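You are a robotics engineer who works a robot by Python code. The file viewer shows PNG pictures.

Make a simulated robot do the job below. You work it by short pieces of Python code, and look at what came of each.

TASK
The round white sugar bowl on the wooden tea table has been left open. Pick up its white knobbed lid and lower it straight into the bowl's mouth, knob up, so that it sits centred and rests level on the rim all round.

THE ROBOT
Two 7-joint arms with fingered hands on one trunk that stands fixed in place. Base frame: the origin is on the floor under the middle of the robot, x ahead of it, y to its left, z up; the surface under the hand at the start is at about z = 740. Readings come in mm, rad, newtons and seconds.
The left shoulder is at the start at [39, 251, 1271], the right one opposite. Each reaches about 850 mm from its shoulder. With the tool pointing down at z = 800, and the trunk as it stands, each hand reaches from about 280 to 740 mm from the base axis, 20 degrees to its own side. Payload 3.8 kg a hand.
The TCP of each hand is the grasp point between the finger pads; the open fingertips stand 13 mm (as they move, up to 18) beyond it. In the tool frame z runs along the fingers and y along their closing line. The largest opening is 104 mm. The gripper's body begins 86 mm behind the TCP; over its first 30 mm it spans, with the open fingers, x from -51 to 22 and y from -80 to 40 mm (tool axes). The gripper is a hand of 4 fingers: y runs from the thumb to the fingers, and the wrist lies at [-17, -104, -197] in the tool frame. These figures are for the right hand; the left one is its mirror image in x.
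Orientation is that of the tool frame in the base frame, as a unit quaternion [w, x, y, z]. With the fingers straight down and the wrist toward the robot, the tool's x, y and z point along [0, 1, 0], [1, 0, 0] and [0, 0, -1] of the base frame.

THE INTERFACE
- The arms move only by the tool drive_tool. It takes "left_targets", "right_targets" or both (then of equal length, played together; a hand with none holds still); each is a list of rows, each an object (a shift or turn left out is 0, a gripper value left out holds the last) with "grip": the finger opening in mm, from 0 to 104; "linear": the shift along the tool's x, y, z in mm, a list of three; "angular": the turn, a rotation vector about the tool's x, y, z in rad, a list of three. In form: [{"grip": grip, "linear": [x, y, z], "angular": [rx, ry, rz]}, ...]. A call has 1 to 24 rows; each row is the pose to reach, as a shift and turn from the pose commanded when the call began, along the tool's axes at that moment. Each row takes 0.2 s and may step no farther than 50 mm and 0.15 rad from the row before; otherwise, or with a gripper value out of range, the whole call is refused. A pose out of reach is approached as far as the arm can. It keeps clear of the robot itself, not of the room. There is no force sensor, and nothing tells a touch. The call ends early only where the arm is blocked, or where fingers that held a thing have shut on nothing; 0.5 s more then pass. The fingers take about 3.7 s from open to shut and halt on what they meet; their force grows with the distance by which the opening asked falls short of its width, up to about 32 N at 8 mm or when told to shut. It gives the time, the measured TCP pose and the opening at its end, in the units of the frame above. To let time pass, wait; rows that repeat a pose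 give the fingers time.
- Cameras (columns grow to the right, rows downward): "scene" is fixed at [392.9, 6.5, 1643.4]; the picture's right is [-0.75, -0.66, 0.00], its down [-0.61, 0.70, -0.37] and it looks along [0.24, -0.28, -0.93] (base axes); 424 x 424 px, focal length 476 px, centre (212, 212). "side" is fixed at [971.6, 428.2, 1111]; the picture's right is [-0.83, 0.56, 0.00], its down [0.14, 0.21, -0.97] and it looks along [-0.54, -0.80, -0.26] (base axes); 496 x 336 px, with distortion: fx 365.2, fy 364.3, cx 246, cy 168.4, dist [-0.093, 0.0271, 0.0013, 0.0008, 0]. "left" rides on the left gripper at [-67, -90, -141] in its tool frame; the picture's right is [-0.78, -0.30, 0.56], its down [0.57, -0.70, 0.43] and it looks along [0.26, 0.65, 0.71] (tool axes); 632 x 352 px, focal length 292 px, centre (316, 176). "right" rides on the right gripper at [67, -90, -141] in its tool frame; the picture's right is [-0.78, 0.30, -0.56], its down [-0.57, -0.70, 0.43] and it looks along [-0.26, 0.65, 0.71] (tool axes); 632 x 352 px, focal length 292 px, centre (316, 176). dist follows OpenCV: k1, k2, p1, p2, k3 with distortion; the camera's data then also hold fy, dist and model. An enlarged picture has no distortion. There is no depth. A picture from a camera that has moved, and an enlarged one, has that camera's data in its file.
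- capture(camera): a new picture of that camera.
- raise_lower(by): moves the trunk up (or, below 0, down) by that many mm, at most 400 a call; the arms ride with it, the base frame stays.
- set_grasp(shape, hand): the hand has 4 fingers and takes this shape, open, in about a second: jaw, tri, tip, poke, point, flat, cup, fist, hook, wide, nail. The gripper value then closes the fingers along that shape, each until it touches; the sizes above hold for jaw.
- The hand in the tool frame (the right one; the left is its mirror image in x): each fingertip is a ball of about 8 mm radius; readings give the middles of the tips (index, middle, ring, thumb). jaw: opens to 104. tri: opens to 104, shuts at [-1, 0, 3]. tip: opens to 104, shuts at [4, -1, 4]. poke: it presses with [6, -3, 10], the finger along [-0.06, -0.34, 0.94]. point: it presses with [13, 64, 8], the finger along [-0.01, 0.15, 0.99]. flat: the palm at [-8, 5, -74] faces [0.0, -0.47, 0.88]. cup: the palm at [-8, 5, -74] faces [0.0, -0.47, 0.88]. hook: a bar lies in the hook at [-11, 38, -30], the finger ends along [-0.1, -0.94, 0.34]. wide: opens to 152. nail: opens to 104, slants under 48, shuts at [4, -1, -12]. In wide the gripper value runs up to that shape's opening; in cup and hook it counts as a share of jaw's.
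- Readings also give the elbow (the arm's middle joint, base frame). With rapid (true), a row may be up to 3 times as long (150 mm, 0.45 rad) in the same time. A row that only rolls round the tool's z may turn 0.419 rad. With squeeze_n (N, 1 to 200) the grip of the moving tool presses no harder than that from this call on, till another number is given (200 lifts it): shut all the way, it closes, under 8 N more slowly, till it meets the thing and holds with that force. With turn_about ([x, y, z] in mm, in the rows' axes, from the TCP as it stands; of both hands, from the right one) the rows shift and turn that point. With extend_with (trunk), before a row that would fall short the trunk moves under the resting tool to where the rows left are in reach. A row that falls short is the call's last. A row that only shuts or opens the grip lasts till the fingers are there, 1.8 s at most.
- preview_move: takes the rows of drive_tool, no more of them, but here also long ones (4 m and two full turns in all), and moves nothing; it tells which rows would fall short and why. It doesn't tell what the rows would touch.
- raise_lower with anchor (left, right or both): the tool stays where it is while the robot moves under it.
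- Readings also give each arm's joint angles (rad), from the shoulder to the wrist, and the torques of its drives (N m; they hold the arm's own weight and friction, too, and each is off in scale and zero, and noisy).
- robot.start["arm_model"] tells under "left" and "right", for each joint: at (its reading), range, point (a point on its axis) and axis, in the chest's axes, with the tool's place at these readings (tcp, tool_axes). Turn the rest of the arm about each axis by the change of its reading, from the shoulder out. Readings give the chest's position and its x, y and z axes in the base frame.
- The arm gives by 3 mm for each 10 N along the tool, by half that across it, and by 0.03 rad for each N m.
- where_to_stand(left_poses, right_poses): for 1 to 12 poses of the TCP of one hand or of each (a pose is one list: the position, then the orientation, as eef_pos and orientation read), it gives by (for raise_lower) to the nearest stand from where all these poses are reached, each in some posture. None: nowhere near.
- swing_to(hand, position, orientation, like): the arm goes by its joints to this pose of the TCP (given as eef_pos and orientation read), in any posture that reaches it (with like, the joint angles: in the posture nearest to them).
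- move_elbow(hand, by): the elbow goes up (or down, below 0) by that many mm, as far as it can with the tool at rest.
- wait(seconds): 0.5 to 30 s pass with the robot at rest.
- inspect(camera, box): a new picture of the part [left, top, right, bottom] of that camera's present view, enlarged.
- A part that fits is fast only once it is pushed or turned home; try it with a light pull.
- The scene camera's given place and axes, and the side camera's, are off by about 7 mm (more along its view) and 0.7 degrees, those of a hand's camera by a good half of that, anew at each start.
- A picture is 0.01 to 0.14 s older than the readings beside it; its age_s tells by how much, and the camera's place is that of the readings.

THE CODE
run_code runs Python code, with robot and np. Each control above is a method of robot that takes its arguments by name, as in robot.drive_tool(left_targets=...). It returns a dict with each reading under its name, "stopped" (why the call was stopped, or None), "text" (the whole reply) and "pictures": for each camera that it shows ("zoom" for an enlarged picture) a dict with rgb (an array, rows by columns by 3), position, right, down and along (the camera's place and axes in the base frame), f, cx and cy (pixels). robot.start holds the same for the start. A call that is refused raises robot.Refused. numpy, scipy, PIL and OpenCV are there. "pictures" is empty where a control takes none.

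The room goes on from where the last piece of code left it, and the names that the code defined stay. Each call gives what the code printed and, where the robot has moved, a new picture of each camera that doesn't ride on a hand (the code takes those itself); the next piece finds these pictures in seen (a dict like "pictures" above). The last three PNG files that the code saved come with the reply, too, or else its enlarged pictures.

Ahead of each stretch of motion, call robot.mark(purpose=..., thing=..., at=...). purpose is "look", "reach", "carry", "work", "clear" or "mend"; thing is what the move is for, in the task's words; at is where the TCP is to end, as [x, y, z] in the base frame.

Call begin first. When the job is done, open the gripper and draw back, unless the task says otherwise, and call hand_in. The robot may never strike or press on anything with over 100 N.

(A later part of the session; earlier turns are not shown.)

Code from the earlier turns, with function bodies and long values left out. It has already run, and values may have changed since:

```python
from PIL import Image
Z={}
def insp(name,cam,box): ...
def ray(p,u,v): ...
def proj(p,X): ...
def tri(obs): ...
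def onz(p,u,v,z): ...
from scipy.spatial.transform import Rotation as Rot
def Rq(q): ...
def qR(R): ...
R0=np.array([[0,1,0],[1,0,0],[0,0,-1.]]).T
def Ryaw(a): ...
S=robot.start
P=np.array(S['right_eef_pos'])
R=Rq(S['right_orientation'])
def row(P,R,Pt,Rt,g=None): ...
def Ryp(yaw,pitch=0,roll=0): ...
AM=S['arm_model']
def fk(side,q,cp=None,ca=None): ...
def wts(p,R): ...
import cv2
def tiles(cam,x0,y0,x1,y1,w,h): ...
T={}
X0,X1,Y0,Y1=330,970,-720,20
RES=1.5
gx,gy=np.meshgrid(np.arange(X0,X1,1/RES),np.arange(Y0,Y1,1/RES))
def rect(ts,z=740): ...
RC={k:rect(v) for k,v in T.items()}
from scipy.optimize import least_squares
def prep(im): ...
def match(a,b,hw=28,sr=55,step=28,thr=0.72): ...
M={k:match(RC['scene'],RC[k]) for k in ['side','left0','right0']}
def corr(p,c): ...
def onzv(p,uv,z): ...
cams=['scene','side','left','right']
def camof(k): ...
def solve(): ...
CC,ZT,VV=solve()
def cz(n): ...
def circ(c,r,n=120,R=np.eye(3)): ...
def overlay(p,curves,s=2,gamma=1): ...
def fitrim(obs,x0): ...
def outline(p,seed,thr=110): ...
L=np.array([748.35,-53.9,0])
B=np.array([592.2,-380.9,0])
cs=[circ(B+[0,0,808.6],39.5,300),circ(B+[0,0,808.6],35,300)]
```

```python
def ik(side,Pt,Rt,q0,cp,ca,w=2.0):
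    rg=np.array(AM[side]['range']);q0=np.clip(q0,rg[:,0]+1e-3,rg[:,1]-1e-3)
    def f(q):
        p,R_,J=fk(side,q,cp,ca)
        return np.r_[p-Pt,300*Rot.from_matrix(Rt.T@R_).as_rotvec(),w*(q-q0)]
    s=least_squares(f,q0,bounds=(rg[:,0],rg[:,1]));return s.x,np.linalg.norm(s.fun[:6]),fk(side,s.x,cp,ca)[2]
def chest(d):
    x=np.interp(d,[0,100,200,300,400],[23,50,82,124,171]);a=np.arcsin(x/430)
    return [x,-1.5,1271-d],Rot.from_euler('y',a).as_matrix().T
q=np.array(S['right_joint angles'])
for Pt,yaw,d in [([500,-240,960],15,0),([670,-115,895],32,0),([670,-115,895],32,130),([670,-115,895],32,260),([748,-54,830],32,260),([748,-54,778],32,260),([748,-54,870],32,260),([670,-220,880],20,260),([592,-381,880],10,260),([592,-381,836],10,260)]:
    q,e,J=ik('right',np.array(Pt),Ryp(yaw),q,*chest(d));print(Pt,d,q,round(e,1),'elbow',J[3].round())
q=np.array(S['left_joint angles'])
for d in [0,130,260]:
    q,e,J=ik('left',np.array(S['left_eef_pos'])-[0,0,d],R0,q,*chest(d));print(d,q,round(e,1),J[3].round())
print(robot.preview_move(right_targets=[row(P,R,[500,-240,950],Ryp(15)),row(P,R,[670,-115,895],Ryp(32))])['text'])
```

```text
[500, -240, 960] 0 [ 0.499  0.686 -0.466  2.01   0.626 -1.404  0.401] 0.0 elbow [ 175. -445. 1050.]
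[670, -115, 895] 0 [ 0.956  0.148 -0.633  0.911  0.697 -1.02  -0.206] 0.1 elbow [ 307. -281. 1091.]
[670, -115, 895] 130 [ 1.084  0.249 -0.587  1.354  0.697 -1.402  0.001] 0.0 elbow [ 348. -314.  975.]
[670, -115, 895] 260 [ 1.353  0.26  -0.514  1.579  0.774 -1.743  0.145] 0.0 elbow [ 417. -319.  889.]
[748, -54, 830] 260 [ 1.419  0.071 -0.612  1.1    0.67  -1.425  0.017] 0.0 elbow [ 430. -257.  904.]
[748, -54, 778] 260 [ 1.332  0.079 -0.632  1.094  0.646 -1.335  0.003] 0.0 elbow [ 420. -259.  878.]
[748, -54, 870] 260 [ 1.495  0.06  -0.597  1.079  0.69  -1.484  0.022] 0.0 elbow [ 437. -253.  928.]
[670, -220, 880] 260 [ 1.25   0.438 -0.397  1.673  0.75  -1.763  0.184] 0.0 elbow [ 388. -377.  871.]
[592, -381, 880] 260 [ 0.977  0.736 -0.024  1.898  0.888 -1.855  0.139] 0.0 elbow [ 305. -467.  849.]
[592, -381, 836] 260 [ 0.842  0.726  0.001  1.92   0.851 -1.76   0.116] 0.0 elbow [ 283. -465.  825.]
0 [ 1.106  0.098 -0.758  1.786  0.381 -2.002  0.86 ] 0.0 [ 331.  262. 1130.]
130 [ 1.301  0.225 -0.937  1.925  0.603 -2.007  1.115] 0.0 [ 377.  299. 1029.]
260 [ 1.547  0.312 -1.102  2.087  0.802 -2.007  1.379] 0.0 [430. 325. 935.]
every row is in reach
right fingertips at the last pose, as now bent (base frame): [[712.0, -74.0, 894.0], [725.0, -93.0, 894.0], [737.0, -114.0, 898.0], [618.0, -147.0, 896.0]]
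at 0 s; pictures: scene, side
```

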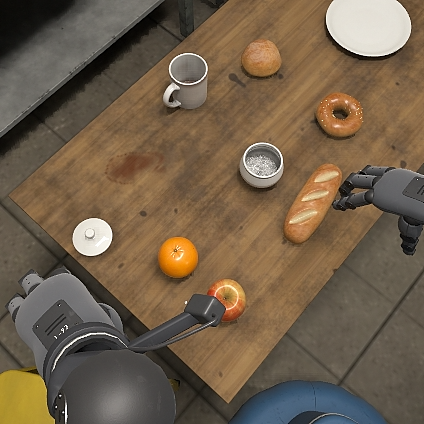

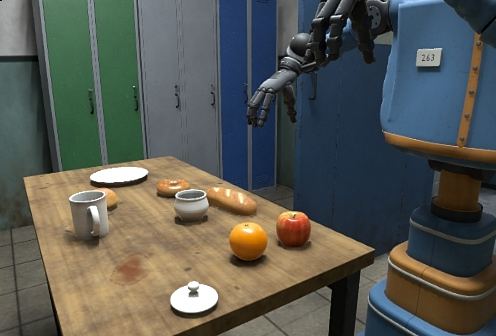

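```python
CMD={'P':np.array(S['right_eef_pos']),'R':Rq(S['right_orientation']),'g':104.}
LOG=[]
def show(r):
    LOG.append(r)
    print('stopped',r['stopped'],'t',r['time_s'])
    for k in ['right_eef_pos','right_gripper_width','right_fingertips','right_joint angles','right_joint torques','right_elbow','left_eef_pos','chest position']:print(k,r[k])
    print('rot err deg',np.degrees(Rot.from_matrix(Rq(r['right_orientation'])@CMD['R'].T).as_rotvec()),'cmd',CMD['P'])
def ease(t): return 0.5-0.5*np.cos(np.pi*t)
def play(poses,**kw):
    rows=[row(CMD['P'],CMD['R'],*p) for p in poses]
    r=robot.drive_tool(right_targets=rows,**kw)
    CMD['P']=np.array(poses[-1][0],float);CMD['R']=poses[-1][1]
    if poses[-1][2] is not None:CMD['g']=poses[-1][2]
    show(r);return r
def line(Pt,Rt=None,g=None,n=8):
    Rt=CMD['R'] if Rt is None else Rt
    rv=Rot.from_matrix(CMD['R'].T@Rt).as_rotvec();out=[]
    for i in range(1,n+1):
        s=ease(i/n)
        out.append((CMD['P']+s*(np.array(Pt)-CMD['P']),CMD['R']@Rot.from_rotvec(rv*s).as_matrix(),None if g is None else CMD['g']+(g-CMD['g'])*i/n))
    return out
robot.mark(purpose='reach',thing='white knobbed lid',at=[748,-54,778])
r=robot.set_grasp(shape='tri',hand='right');show(r)
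r=play(line([668,-115,895],Ryp(30),56,14))
```

```text
stopped None t 0.9
right_eef_pos [360.7, -331.6, 978.1]
right_gripper_width 103.8
right_fingertips [[11.7, 59.0, 2.8], [-11.3, 59.6, 4.1], [-30.3, -7.5, -51.3], [-0.4, -59.8, 0.8]]
right_joint angles [-0.227, 1.189, 0.03, 2.499, 0.654, -1.278, 0.874]
right_joint torques [5.81, 9.07, 5.19, 3.63, -0.46, 0.6, 0.23]
right_elbow [34.6, -549.7, 1149.4]
left_eef_pos [529.2, 38.9, 1128.2]
chest position [23.3, -1.5, 1271.1]
rot err deg [ 0.162  0.    -0.   ] cmd [ 360.8 -331.5  977.9]
stopped None t 5.0
right_eef_pos [666.5, -116.9, 897.7]
right_gripper_width 55.3
right_fingertips [[10.2, 35.6, 4.1], [-10.6, 36.5, 4.2], [-30.2, -6.4, -53.4], [-0.4, -35.8, 3.7]]
right_joint angles [0.965, 0.209, -0.742, 0.995, 0.726, -1.018, -0.072]
right_joint torques [18.09, 0.31, 3.77, 6.41, 0.09, 0.75, 0.26]
right_elbow [304.3, -298.1, 1092.3]
left_eef_pos [529.3, 38.9, 1128.5]
chest position [23.1, -0.3, 1270.7]
rot err deg [ 0.015  0.256 -0.257] cmd [ 668. -115.  895.]
at 5 s; pictures: scene, side
```

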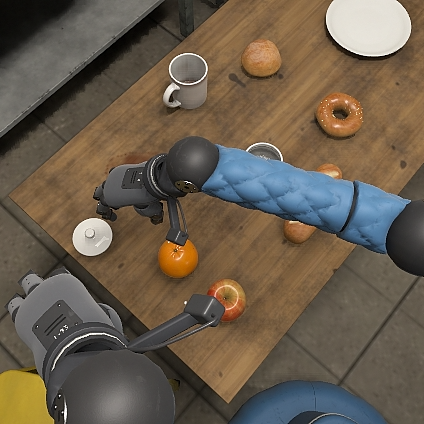

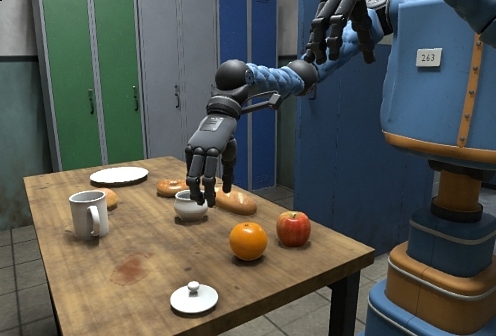

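```python
r=robot.capture(camera='right');print(r['text']);p=r['pictures']['right'];Image.fromarray(p['rgb']).save('a.png')
print({a:b for a,b in p.items() if a!='rgb'})
T['right1']=tiles('right',0,0,632,352,216,120)
RC['right1']=rect(T['right1']);M['right1']=match(RC['scene'],RC['right1'])
CC,ZT,VV=solve()
KN=tri([(cz('sc_lid'),199,189),(cz('sd_lid'),248,98),(cz('l_lid'),289,149)]);print('knob',KN)
```

```text
taken
{'position': array([ 555.9, -102.2, 1038.9]), 'right': array([ 0.644, -0.527,  0.555]), 'down': array([-0.326, -0.845, -0.424]), 'along': array([ 0.693,  0.092, -0.716]), 'f': 291.7, 'cx': 316.0, 'cy': 176.0, 'age_s': 0.024}
side 425 [0.136 0.24 ]
left0 258 [0.079 0.134]
right0 312 [0.125 0.136]
right1 36 [0.299 0.256]
z 743.7359100738531 1.9797452613543198
scene [-2.033  3.733 -3.968] [-0.743  0.467 -0.381]
side [-0.447 -0.05   7.005] [-0.034 -0.181  0.372]
left [ 0.202 -2.607  7.748] [-0.072 -0.037  0.25 ]
right [-1.149 -0.234 -1.887] [-0.092  0.119 -0.067]
left0 [ 0.007 -0.086  0.084] [-0.011 -0.006  0.038]
right0 [-0.136  0.24   0.319] [-0.019 -0.069  0.008]
right1 [ 0.098 -0.248 -0.339] [ 0.005  0.088 -0.019]
knob (array([750.288, -53.722, 775.001]), [0.1, 0.0, 0.1])
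at 5 s; pictures: a.png
```

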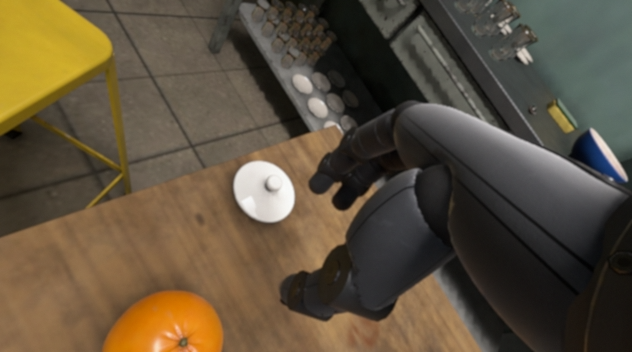

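```python
r=robot.raise_lower(by=-230,anchor='right');show(r);print(r['text'])
```

```text
stopped None t 8.9
right_eef_pos [666.8, -115.5, 899.4]
right_gripper_width 55.3
right_fingertips [[10.2, 35.6, 4.1], [-10.6, 36.5, 4.2], [-30.2, -6.4, -53.4], [-0.4, -35.8, 3.7]]
right_joint angles [1.344, 0.323, -0.623, 1.567, 0.812, -1.641, 0.216]
right_joint torques [16.89, -0.38, 4.47, 3.65, -0.12, 0.91, 0.16]
right_elbow [395.7, -334.7, 920.6]
left_eef_pos [529.8, 38.7, 900.1]
chest position [93.8, 0.0, 1042.2]
rot err deg [ 0.015  0.256 -0.257] cmd [ 668. -115.  895.]
time_s: 8.9
left_eef_pos: [529.8, 38.7, 900.1]
left_orientation: [-0.001, 0.706, 0.708, 0.0]
left_gripper_width: 103.8
left_shape: jaw
left_fingertips: [[-12.1, 59.0, 3.4], [11.0, 59.6, 4.0], [35.2, 59.4, 0.5], [0.7, -60.4, 1.4]]
left_joint angles: [1.494, 0.288, -1.045, 2.046, 0.747, -2.025, 1.3]
left_joint torques: [14.25, -2.22, 7.51, 2.38, -0.87, 0.45, 0.14]
left_elbow: [412.1, 317.6, 956.2]
right_eef_pos: [666.8, -115.5, 899.4]
right_orientation: [-0.002, 0.502, 0.865, -0.001]
right_gripper_width: 55.3
right_shape: tri
right_fingertips: [[10.2, 35.6, 4.1], [-10.6, 36.5, 4.2], [-30.2, -6.4, -53.4], [-0.4, -35.8, 3.7]]
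right_joint angles: [1.344, 0.323, -0.623, 1.567, 0.812, -1.641, 0.216]
right_joint torques: [16.89, -0.38, 4.47, 3.65, -0.12, 0.91, 0.16]
right_elbow: [395.7, -334.7, 920.6]
trunk travel left (down, up): [-192.0, 564.0]
chest position: [93.8, 0.0, 1042.2]
chest axes: [[0.9717, 0.0001, -0.2362], [0.0, 1.0, 0.0003], [0.2362, -0.0002, 0.9717]]
at 9 s; pictures: scene, side
```

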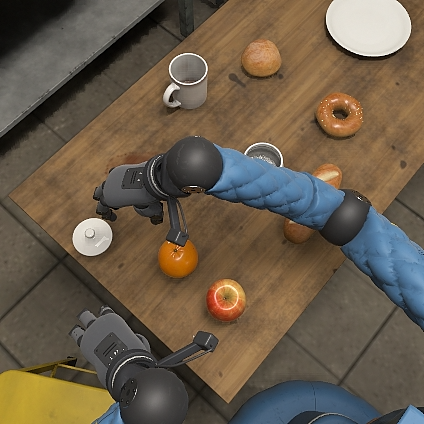

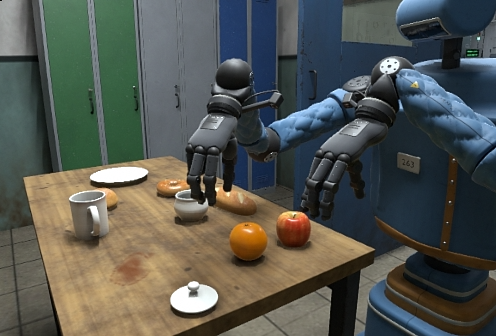

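```python
CMD['P']=np.array([667.2,-115.7,897.5])
print(robot.preview_move(right_targets=[row(CMD['P'],CMD['R'],*a) for a in [([750,-54,806],Ryp(30)),([750,-54,775],Ryp(30)),([750,-54,860],Ryp(30)),([670,-220,885],Ryp(15)),([594,-381,865],Ryp(0)),([594,-381,833],Ryp(0))]])['text'])
p0=CMD['P'].copy();p1=np.array([750,-54,806.]);c=np.array([750,-54,870.]);n=8
poses=[]
for i in range(1,n+1):
    s=ease(i/n);poses.append(((1-s)**2*p0+2*s*(1-s)*c+s*s*p1,Ryp(30),56-20*i/n))
r=play(poses)
p=robot.capture(camera='right')['pictures']['right'];Image.fromarray(p['rgb']).save('a.png')
insp('r_h','right',[236,160,396,320]);insp('sd_h','side',[130,230,270,324])
```

```text
every row is in reach
right fingertips at the last pose, as now bent (base frame): [[630.0, -371.0, 830.0], [630.0, -392.0, 830.0], [587.0, -410.0, 888.0], [558.0, -380.0, 830.0]]
stopped None t 10.8
right_eef_pos [751.3, -53.6, 807.2]
right_gripper_width 35.1
right_fingertips [[9.4, 24.7, 4.3], [-10.6, 26.3, 3.8], [-30.2, -6.4, -53.4], [0.1, -26.1, 2.9]]
right_joint angles [1.384, 0.084, -0.717, 1.002, 0.693, -1.269, 0.045]
right_joint torques [19.58, -1.36, 3.73, 5.73, 0.08, 0.88, 0.19]
right_elbow [409.1, -258.5, 922.5]
left_eef_pos [530.3, 39.4, 898.6]
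chest position [94.1, 0.3, 1042.1]
rot err deg [-0.115 -0.198 -0.001] cmd [750. -54. 806.]
r_h (352, 632, 3) {'position': array([638. , -38.8, 947.3]), 'right': array([ 0.642, -0.523,  0.561]), 'down': array([-0.32 , -0.847, -0.424]), 'along': array([ 0.697,  0.093, -0.711]), 'f': 641.7, 'cx': 316.0, 'cy': 35.2, 'age_s': 0.049}
sd_h (331, 496, 3) {'position': array([ 971.6,  428.2, 1111. ]), 'right': array([-0.826,  0.563,  0.   ]), 'down': array([ 0.144,  0.212, -0.967]), 'along': array([-0.544, -0.799, -0.257]), 'f': 1234.1, 'cx': 408.0, 'cy': -209.3, 'age_s': 0.03}
at 11 s; pictures: scene, side, a.png, r_h.png, sd_h.png
```

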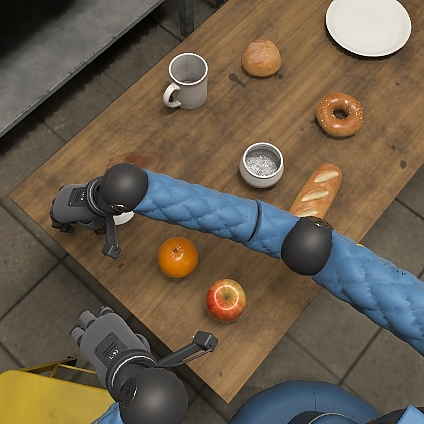

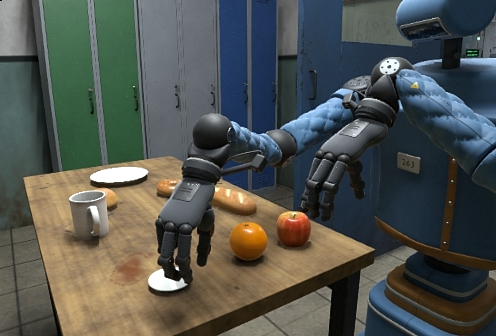

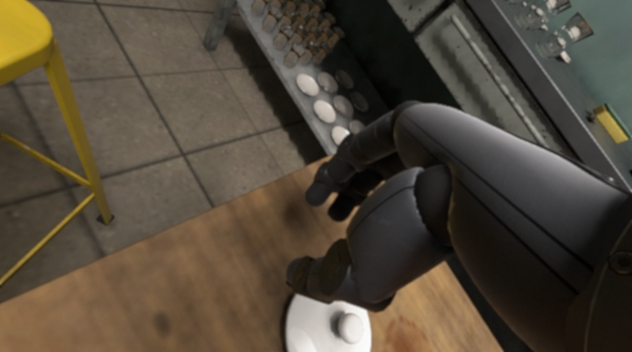

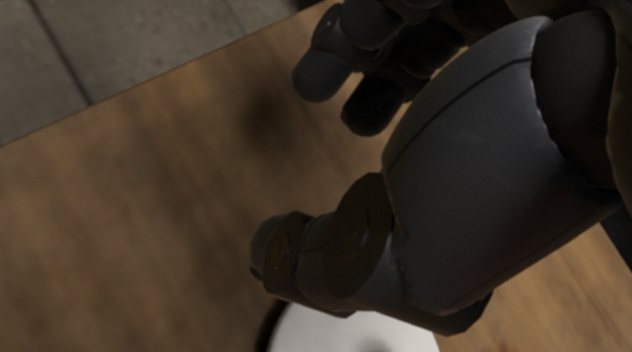

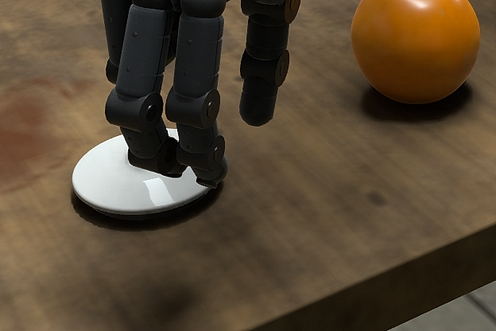

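```python
insp('r_lid2','right',[268,282,394,352]);insp('sd_lid2','side',[130,250,210,304]);insp('sc_lid2','scene',[80,175,150,245])
```

```text
r_lid2 (352, 632, 3) {'position': array([638. , -38.8, 947.3]), 'right': array([ 0.642, -0.523,  0.561]), 'down': array([-0.32 , -0.847, -0.424]), 'along': array([ 0.697,  0.093, -0.711]), 'f': 1463.0, 'cx': 240.8, 'cy': -530.8, 'age_s': 0.049}
sd_lid2 (331, 496, 3) {'position': array([ 971.6,  428.2, 1111. ]), 'right': array([-0.826,  0.563,  0.   ]), 'down': array([ 0.144,  0.212, -0.967]), 'along': array([-0.544, -0.799, -0.257]), 'f': 2135.3, 'cx': 700.3, 'cy': -480.4, 'age_s': 0.03}
sc_lid2 (424, 424, 3) {'position': array([ 392.9,    6.5, 1643.4]), 'right': array([-0.751, -0.66 ,  0.   ]), 'down': array([-0.614,  0.698, -0.368]), 'along': array([ 0.243, -0.276, -0.93 ]), 'f': 2882.4, 'cx': 799.5, 'cy': 224.1, 'age_s': 0.026}
at 11 s; pictures: r_lid2.png, sd_lid2.png, sc_lid2.png
```

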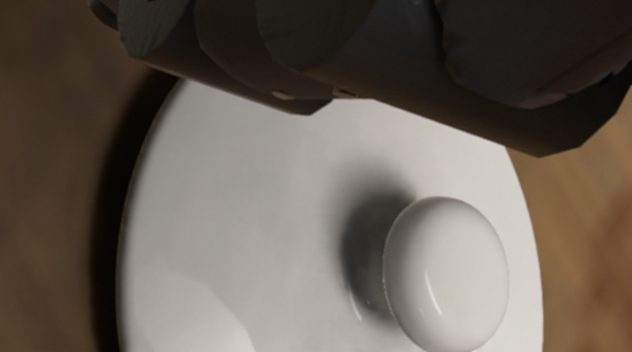

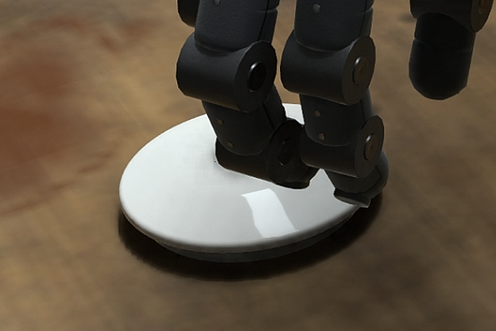

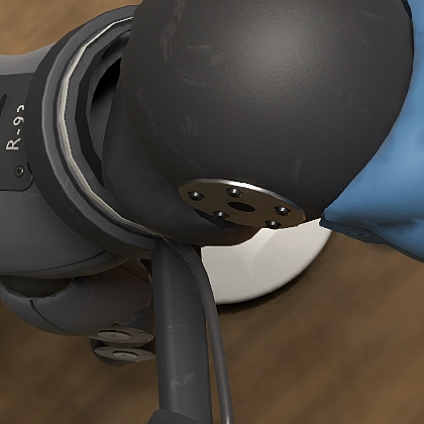

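```python
T['right2']=tiles('right',0,110,560,352,216,120)
RC['right2']=rect(T['right2']);M['right2']=match(RC['scene'],RC['right2'],hw=20,step=12,thr=0.7)
M['right1']=match(RC['scene'],RC['right1'],hw=20,step=14,thr=0.7)
CC,ZT,VV=solve()
print('old knob',tri([(cz('sc_lid'),199,189),(cz('sd_lid'),248,98),(cz('l_lid'),289,149)]))
pr=corr(Z['r_lid2'],CC['right']+VV['right2'])
K=onz(pr,446,274,ZT+31.2);print('knob from hand',K)
ol=outline(Z['sd_lid2'],(180,200),130)
ol=ol[(ol[:,0]<195)|((ol[:,1]>215))]
ol2=outline(Z['r_lid2'],(250,250),95);ol2=ol2[(ol2[:,1]<345)&(ol2[:,1]>160)]
print(fitrim([(cz('sd_lid2'),ol)],[K[0],K[1],ZT+9.5,38.7]))
def fitxy(p,uv,z,r,x0):
    Pp=onzv(p,uv,z);s=least_squares(lambda x:np.linalg.norm(Pp[:,:2]-x,axis=1)-r,x0,loss='soft_l1',f_scale=0.2);return s.x,np.median(abs(s.fun))
print(fitxy(cz('sd_lid2'),ol,ZT+9.5,38.7,K[:2]))
def tips(r):
    return np.array(r['right_eef_pos'])+np.array(r['right_fingertips'])@Rq(r['right_orientation']).T
def ball(p,c,rad=8):
    d=c-p['position'];d/=np.linalg.norm(d);a=np.cross(d,[0,0,1]);a/=np.linalg.norm(a)
    return circ(c,rad,100,np.stack([a,np.cross(d,a),d],1))
def lidc(K): return [circ(K+[0,0,-22],39,400),circ(K,9.7,150)]
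tp=tips(LOG[-1])[[0,1,3]]
p=corr(Z['r_h'],CC['right']+VV['right2']);Image.fromarray(overlay(p,lidc(K)+[ball(p,t) for t in tp],2,0.6)).save('a.png')
p=cz('sd_lid2');Image.fromarray(overlay(p,lidc(K)+[ball(p,t) for t in tp],2,0.6)).save('b.png')
p=cz('sc_lid2');Image.fromarray(overlay(p,lidc(K),2,0.8)).save('c.png')
```

```text
side 425 [0.139 0.234]
left0 258 [0.077 0.131]
right0 312 [0.145 0.138]
right1 247 [0.178 0.275]
right2 36 [1.021 2.518]
z 752.3114359448485 1.8226244947757586
scene [-1.585  9.937  5.59 ] [-0.695  0.617 -0.165]
side [ 4.274 -4.835 22.684] [-0.026  0.029  0.446]
left [1.67  1.42  7.915] [0.051 0.093 0.386]
right [-4.995 -4.223 -6.086] [-0.962  0.152 -0.418]
left0 [0.055 0.047 0.085] [0.008 0.014 0.059]
right0 [-1.087  0.181  1.57 ] [ 0.656 -0.004  0.5  ]
right1 [ 1.241  1.968 -1.847] [ 0.578 -0.032  0.379]
right2 [-0.32  -2.289  0.211] [-1.38   0.06  -0.943]
old knob (array([740.167, -53.527, 782.982]), [0.0, 0.0, 0.0])
knob from hand [ 749.027 -126.962  783.511]
(array([ 955.031,  411.494, 1109.869,    0.002]), np.float64(5.682881573438724e-06))
(array([ 748.121, -129.33 ]), np.float64(0.5028652308024419))
at 11 s; pictures: a.png, b.png, c.png
```

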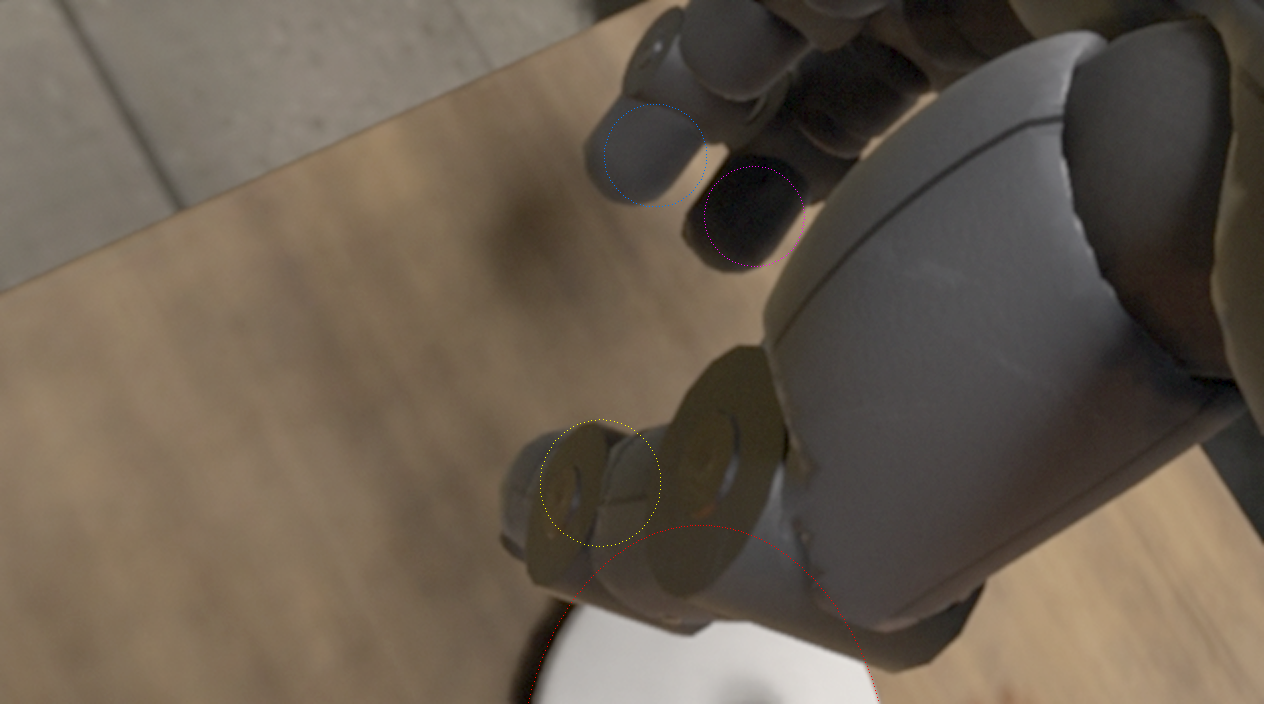

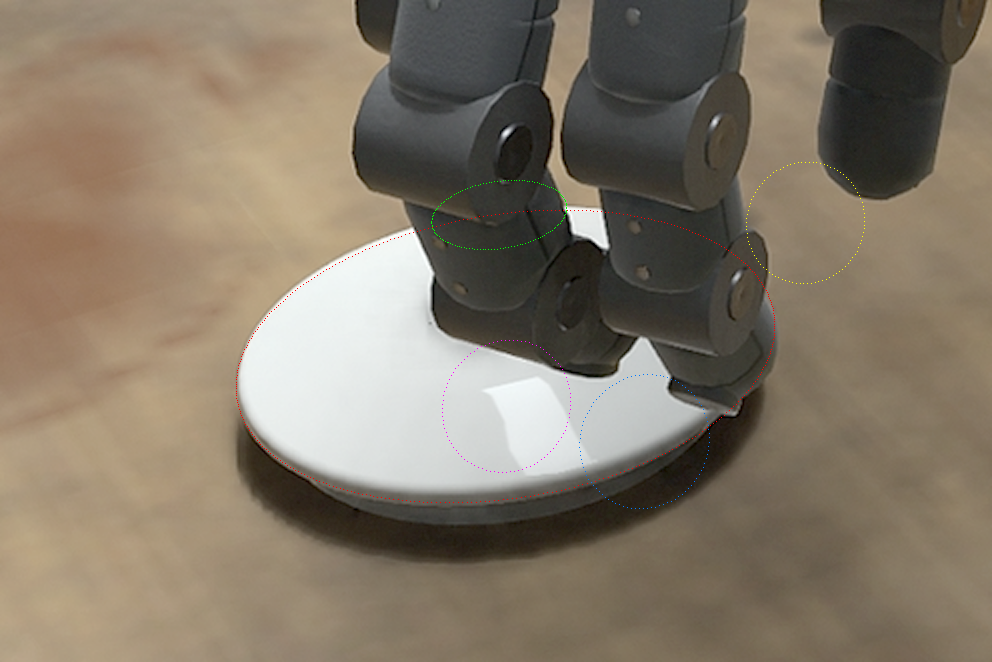

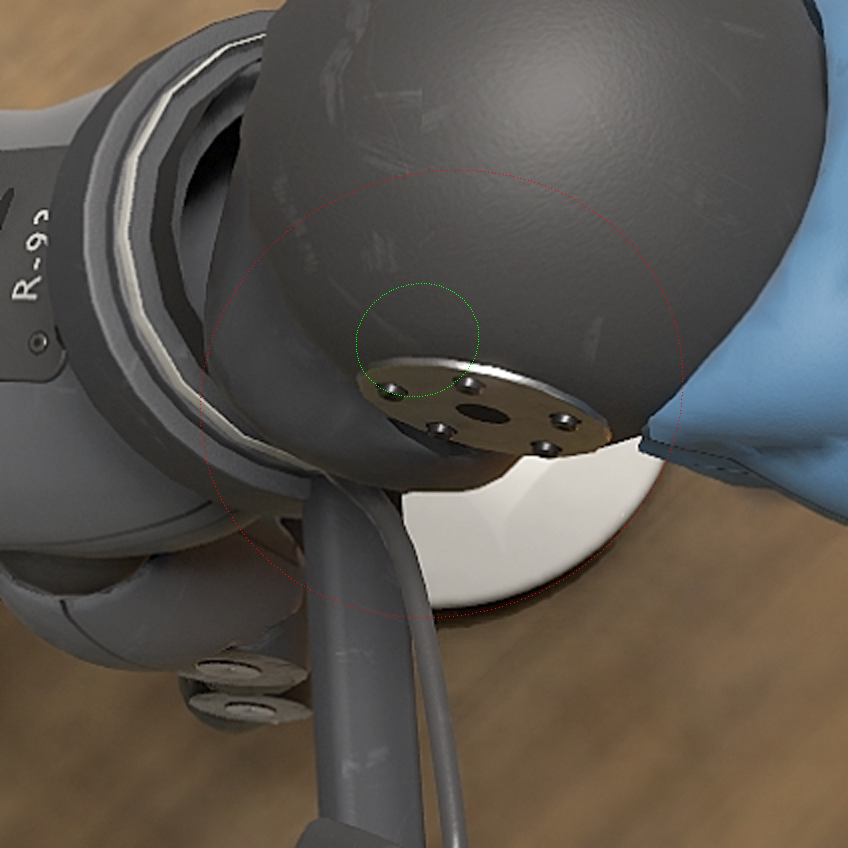

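```python
del M['right2'];CC,ZT,VV=solve()
UVS={k:(proj(T['scene'][0],np.c_[m[:,:2],np.full(len(m),740)]),proj(T[k][0],np.c_[m[:,2:],np.full(len(m),740)])) for k,m in M.items()}
def rematch(k,hw=22,step=12,thr=0.6,sr=12):
    a=[corr(p,CC['scene']) for p in T['scene']];b=[corr(p,CC[camof(k)]) for p in T[k]]
    m=match(rect(a,ZT),rect(b,ZT),hw=hw,sr=sr,step=step,thr=thr)
    print(k,len(m),np.median(m[:,2:]-m[:,:2],0),np.std(m[:,2:]-m[:,:2],0),m[:,:2].min(0),m[:,:2].max(0))
    UVS[k]=(proj(a[0],np.c_[m[:,:2],np.full(len(m),ZT)]),proj(b[0],np.c_[m[:,2:],np.full(len(m),ZT)]))
rematch('right2')
FT=[(Z['sd_lid2'],'side',(438.5,70.5),tp[2]),(Z['r_h'],'right',(318,77.5),tp[0]),(Z['r_h'],'right',(367,111),tp[1]),(Z['r_h'],'right',(281.5,246.5),tp[2])]
def solve(wt=1.0):
    views=[k for k in UVS if k!='side']
    def un(x): return {c:x[6*i:6*i+6] for i,c in enumerate(cams)},x[24],{k:x[25+6*i:31+6*i] for i,k in enumerate(views)}
    def f(x,verbose=False):
        C,z,V=un(x);r=[]
        for k,(a,b) in UVS.items():
            pk=corr(T[k][0],C[camof(k)]+(V[k] if k in V else 0))
            e=(onzv(corr(T['scene'][0],C['scene']),a,z)-onzv(pk,b,z))[:,:2]
            if verbose:print(k,len(e),e.std(0))
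            r.append(np.arcsinh(e.ravel()/0.4))
        for p,c,uv,X in FT:
            o,d=ray(corr(p,C[c]),*uv);e=(X-o)-d*((X-o)@d)
            if verbose:print('tip',c,e)
            r.append(e*wt)
        for c in cams:
            s=1 if c in('scene','side') else 0.55
            r.append(C[c]/(s*np.array([4,4,7,.007,.007,.007])))
        for k in V:r.append(V[k]/np.array([.5,.5,.5,.002,.002,.002]))
        r.append([(z-740)/4])
        return np.concatenate(r)
    s=least_squares(f,np.r_[np.concatenate([CC[c] for c in cams]),ZT,np.zeros(6*len(views))],x_scale=np.r_[[1,1,1,.002,.002,.002]*4,1,[1,1,1,.002,.002,.002]*len(views)]);f(s.x,True)
    C,z,V=un(s.x);print('z',z,np.sqrt(np.linalg.inv(s.jac.T@s.jac)[24,24]))
    for c in cams:print(c,C[c][:3],np.degrees(C[c][3:]))
    for c in V:print(c,V[c][:3],np.degrees(V[c][3:]))
    return C,z,V
for wt in [0.01,1]:
    CC,ZT,VV=solve(wt)
    print('old knob',tri([(cz('sc_lid'),199,189),(cz('sd_lid'),248,98),(cz('l_lid'),289,149)]))
    K=onz(corr(Z['r_lid2'],CC['right']+VV['right2']),446,274,ZT+31.2);print('knob from hand',K,fitxy(cz('sd_lid2'),ol,ZT+9.5,38.7,K[:2]))
```

```text
side 425 [0.136 0.24 ]
left0 258 [0.08  0.134]
right0 312 [0.126 0.136]
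right1 247 [0.128 0.267]
z 743.3357962717832 1.962479983052386
scene [-1.727  3.915 -4.809] [-0.741  0.469 -0.386]
side [-0.155  0.059  6.409] [-0.033 -0.187  0.372]
left [ 0.153 -2.34   7.281] [-0.075 -0.037  0.247]
right [-0.913  0.271 -2.5  ] [-0.052  0.072 -0.079]
left0 [ 0.005 -0.077  0.079] [-0.011 -0.006  0.037]
right0 [-0.297  0.321  0.464] [-0.059 -0.028  0.016]
right1 [ 0.267 -0.312 -0.491] [ 0.051  0.039 -0.028]
right2 56 [-1.354  1.412] [0.317 0.528] [ 648.667 -249.333] [944.667  -1.333]
side 425 [0.134 0.242]
left0 258 [0.08  0.134]
right0 312 [0.126 0.136]
right1 247 [0.127 0.267]
right2 56 [0.299 0.349]
tip side [ 1.291  0.097 -1.179]
tip right [-1.147 -0.599 -1.083]
tip right [-0.349 -0.331 -0.324]
tip right [ 0.693 -1.087  0.636]
z 743.0244403357204 1.8788205684322838
scene [-1.098  3.829 -4.882] [-0.726  0.425 -0.46 ]
side [0.492 0.139 6.085] [-0.038 -0.267  0.351]
left [ 0.53  -2.418  7.081] [-0.098 -0.068  0.173]
right [-0.262  0.474 -2.166] [-0.033  0.051 -0.118]
left0 [ 0.027 -0.125  0.119] [-0.026 -0.018  0.047]
right0 [-0.417  0.483  0.559] [-0.029 -0.031 -0.002]
right1 [-0.079 -0.447 -0.699] [ 0.054  0.006 -0.056]
right2 [ 0.483 -0.012  0.104] [-0.033  0.039  0.026]
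old knob (array([750.375, -53.741, 774.344]), [0.2, 0.0, 0.2])
knob from hand [ 760.012 -130.055  774.224] (array([ 759.961, -131.219]), np.float64(0.22484336967188057))
side 425 [0.134 0.243]
left0 258 [0.08  0.135]
right0 312 [0.126 0.137]
right1 247 [0.127 0.268]
right2 56 [0.297 0.349]
tip side [ 0.197 -0.    -0.155]
tip right [-0.898  0.079 -0.823]
tip right [-0.042  0.243 -0.058]
tip right [ 0.835 -0.652  0.647]
z 741.4999994803799 0.8393298127091207
scene [-1.009  3.43  -4.287] [-0.725  0.423 -0.463]
side [-0.328  1.326  5.762] [-0.039 -0.271  0.35 ]
left [ 1.278 -2.641  7.81 ] [-0.099 -0.068  0.171]
right [-0.181  1.313 -0.999] [-0.035  0.043 -0.122]
left0 [ 0.066 -0.136  0.132] [-0.027 -0.018  0.046]
right0 [-0.366  0.448  0.508] [-0.024 -0.024 -0.   ]
right1 [-0.103 -0.444 -0.722] [ 0.056  0.011 -0.055]
right2 [ 0.466 -0.04   0.182] [-0.024  0.035  0.034]
old knob (array([751.165, -54.293, 772.867]), [0.2, 0.0, 0.2])
knob from hand [ 760.862 -130.766  772.7  ] (array([ 760.821, -131.891]), np.float64(0.2130286661842291))
at 11 s; pictures: none, as the robot has not moved
```

```python
K=np.array([760.8,-131.3,772.8])
Rg=Ryp(12);G=K-Rg@np.array([-1,1.4,1.5]);print(G)
CMD['P']=np.array([750.7,-53.8,806.8])
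robot.mark(purpose='reach',thing='white knobbed lid',at=[float(v) for v in G.round()])
r=play(line([G[0],G[1],800],Rg,None,6))
r=robot.capture(camera='right')
insp('r_h3','right',[236,190,416,290]);insp('sd_h3','side',[120,232,220,299])
tp=tips(LOG[-1])[[0,1,3]]
p=cz('r_h3');Image.fromarray(overlay(p,lidc(K)+[ball(p,t) for t in tp],2,0.6)).save('a.png')
p=cz('sd_h3');Image.fromarray(overlay(p,lidc(K)+[ball(p,t) for t in tp],2,0.6)).save('b.png')
```

```text
[ 759.223 -130.613  774.3  ]
stopped None t 12.4
right_eef_pos [759.0, -130.3, 799.2]
right_gripper_width 35.1
right_fingertips [[9.4, 24.7, 4.3], [-10.6, 26.3, 3.8], [-30.2, -6.4, -53.4], [0.3, -27.3, 4.0]]
right_joint angles [1.321, 0.202, -0.682, 1.129, 0.55, -1.332, 0.309]
right_joint torques [19.12, 0.02, 4.27, 5.64, -0.15, 0.81, 0.32]
right_elbow [397.2, -300.2, 907.4]
left_eef_pos [530.3, 39.2, 898.5]
chest position [94.1, 0.1, 1042.1]
rot err deg [0.161 0.017 0.179] cmd [ 759.223 -130.613  800.   ]
r_h3 (352, 632, 3) {'position': array([656. , -83.9, 940.9]), 'right': array([ 0.451, -0.698,  0.556]), 'down': array([-0.565, -0.705, -0.428]), 'along': array([ 0.691, -0.121, -0.713]), 'f': 1024.1, 'cx': 280.9, 'cy': -48.7, 'age_s': 0.024}
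sd_h3 (331, 496, 3) {'position': array([ 971.6,  428.2, 1111. ]), 'right': array([-0.826,  0.563,  0.   ]), 'down': array([ 0.144,  0.212, -0.967]), 'along': array([-0.544, -0.799, -0.257]), 'f': 1731.4, 'cx': 615.4, 'cy': -303.3, 'age_s': 0.038}
at 12 s; pictures: scene, side, sd_h3.png, a.png, b.png
```

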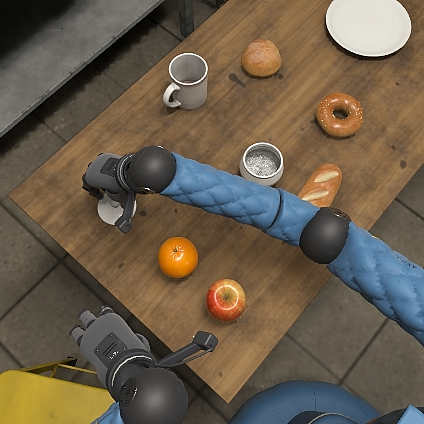

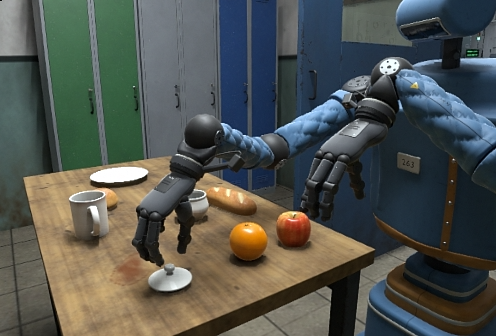

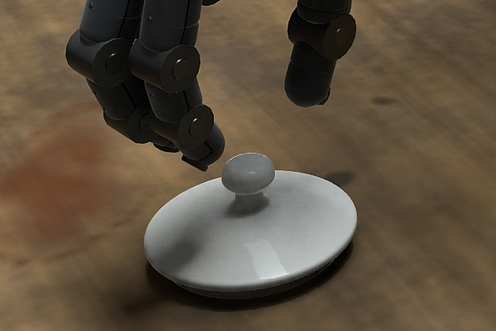

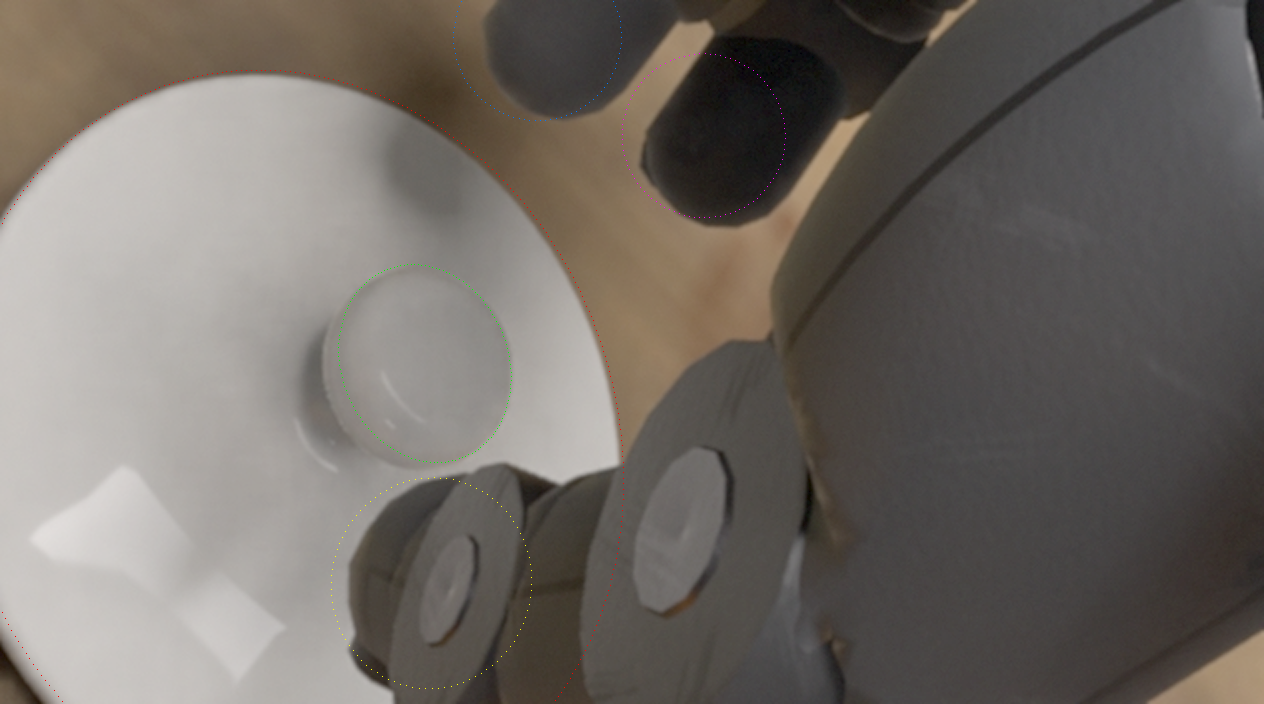

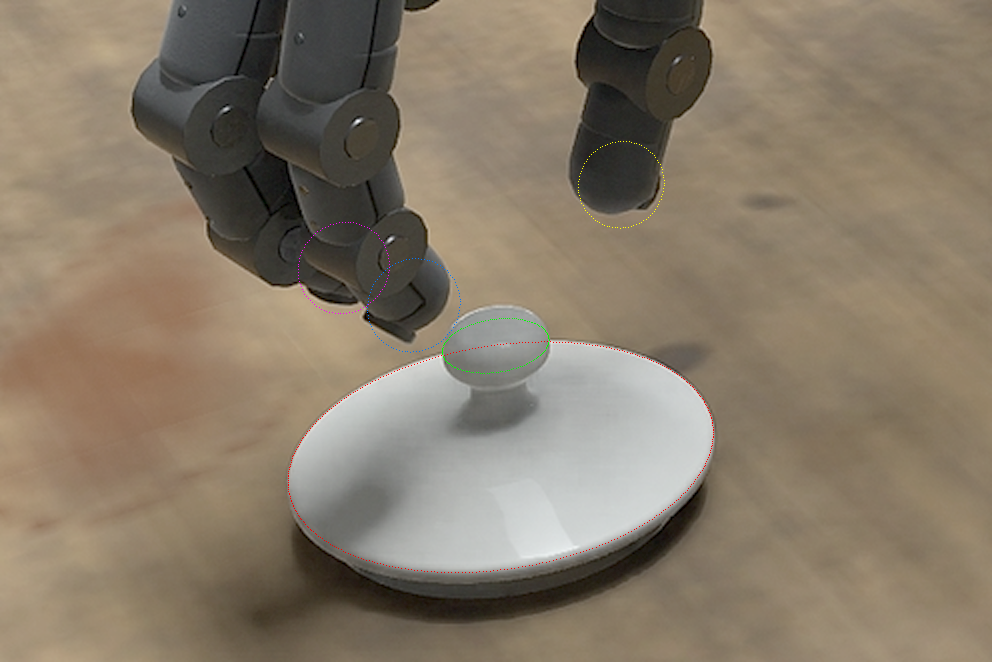

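```python
a,b=cz('sd_h3'),cz('r_h3')
kn,e=tri([(a,496/2,346/2),(b,419/2,367/2)]);print('knob',kn,e)
for n,u,v in [('thumb',(613,171),(449,578)),('index',(407,287),(565,40)),('middle',(337,254),(724,146))]:
    X,e=tri([(a,u[0]/2,u[1]/2),(b,v[0]/2,v[1]/2)]);print(n,X,e,'rel knob, tool axes',Rg.T@(X-kn))
print(tp)
def tcp_from_cam(p):
    Ct=np.array([[-0.78,0.30,-0.56],[-0.57,-0.70,0.43],[-0.26,0.65,0.71]]).T
    C=np.stack([p['right'],p['down'],p['along']],1)
    p0=S['pictures']['right'];C0=np.stack([p0['right'],p0['down'],p0['along']],1);R_0=Rq(S['right_orientation'])
    Rt=C@C0.T@R_0;off=R_0.T@(p0['position']-S['right_eef_pos'])
    return p['position']-Rt@off,Rt,off
print(tcp_from_cam(Z['r_h3']),tcp_from_cam(Z['r_h'])[0])
```

```text
knob [ 760.445 -131.379  772.266] [0.4, 0.4]
thumb [ 732.895 -136.52   797.486] [0.7, 0.7] rel knob, tool axes [  0.7   -28.016 -25.22 ]
index [ 781.324 -117.838  797.488] [0.3, 0.3] rel knob, tool axes [  8.905  23.239 -25.222]
middle [ 787.    -137.279  796.839] [0.4, 0.4] rel knob, tool axes [-11.292  24.749 -24.573]
[[ 781.16  -115.889  794.934]
 [ 786.943 -135.102  795.378]
 [ 732.25  -135.755  795.193]]
(array([ 758.231, -131.125,  797.547]), array([[-0.209,  0.978, -0.001],
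       [ 0.978,  0.21 ,  0.002],
       [ 0.003, -0.   , -1.   ]]), array([  67.955,  -90.113, -143.145])) [750.299 -53.091 804.423]
at 12 s; pictures: none, as the robot has not moved
```

```python
Pg=CMD['P']+Rg@np.array([0.6,0.5,27.0])
poses=line(Pg,Rg,30,5)+[(Pg,Rg,0),(Pg,Rg,0)]
r=play(poses,squeeze_n=10)
insp('r_h4','right',[226,180,406,280]);insp('sd_h4','side',[120,232,220,299])
tp=tips(LOG[-1])[[0,1,3]]
p=cz('r_h4');Image.fromarray(overlay(p,lidc(K),2,0.6)).save('a.png')
p=cz('sd_h4');Image.fromarray(overlay(p,lidc(K),2,0.6)).save('b.png')
```

```text
stopped None t 15.7
right_eef_pos [759.3, -129.5, 772.7]
right_gripper_width 11.6
right_fingertips [[8.0, 12.2, 3.6], [-11.4, 11.6, 3.8], [-30.2, -6.3, -60.2], [0.2, -16.1, 2.9]]
right_joint angles [1.281, 0.197, -0.691, 1.107, 0.531, -1.276, 0.307]
right_joint torques [18.92, -0.16, 3.65, 5.54, -0.12, 0.68, 0.26]
right_elbow [396.2, -292.8, 896.3]
left_eef_pos [530.3, 39.2, 898.5]
chest position [94.1, 0.2, 1042.2]
rot err deg [ 0.089 -0.072  0.179] cmd [ 759.587 -129.922  773.   ]
r_h4 (352, 632, 3) {'position': array([655.4, -82.7, 913.2]), 'right': array([ 0.453, -0.697,  0.556]), 'down': array([-0.566, -0.707, -0.426]), 'along': array([ 0.689, -0.121, -0.714]), 'f': 1024.1, 'cx': 316.0, 'cy': -13.6, 'age_s': 0.029}
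sd_h4 (331, 496, 3) {'position': array([ 971.6,  428.2, 1111. ]), 'right': array([-0.826,  0.563,  0.   ]), 'down': array([ 0.144,  0.212, -0.967]), 'along': array([-0.544, -0.799, -0.257]), 'f': 1731.4, 'cx': 615.4, 'cy': -303.3, 'age_s': 0.042}
at 16 s; pictures: scene, side, sd_h4.png, a.png, b.png
```

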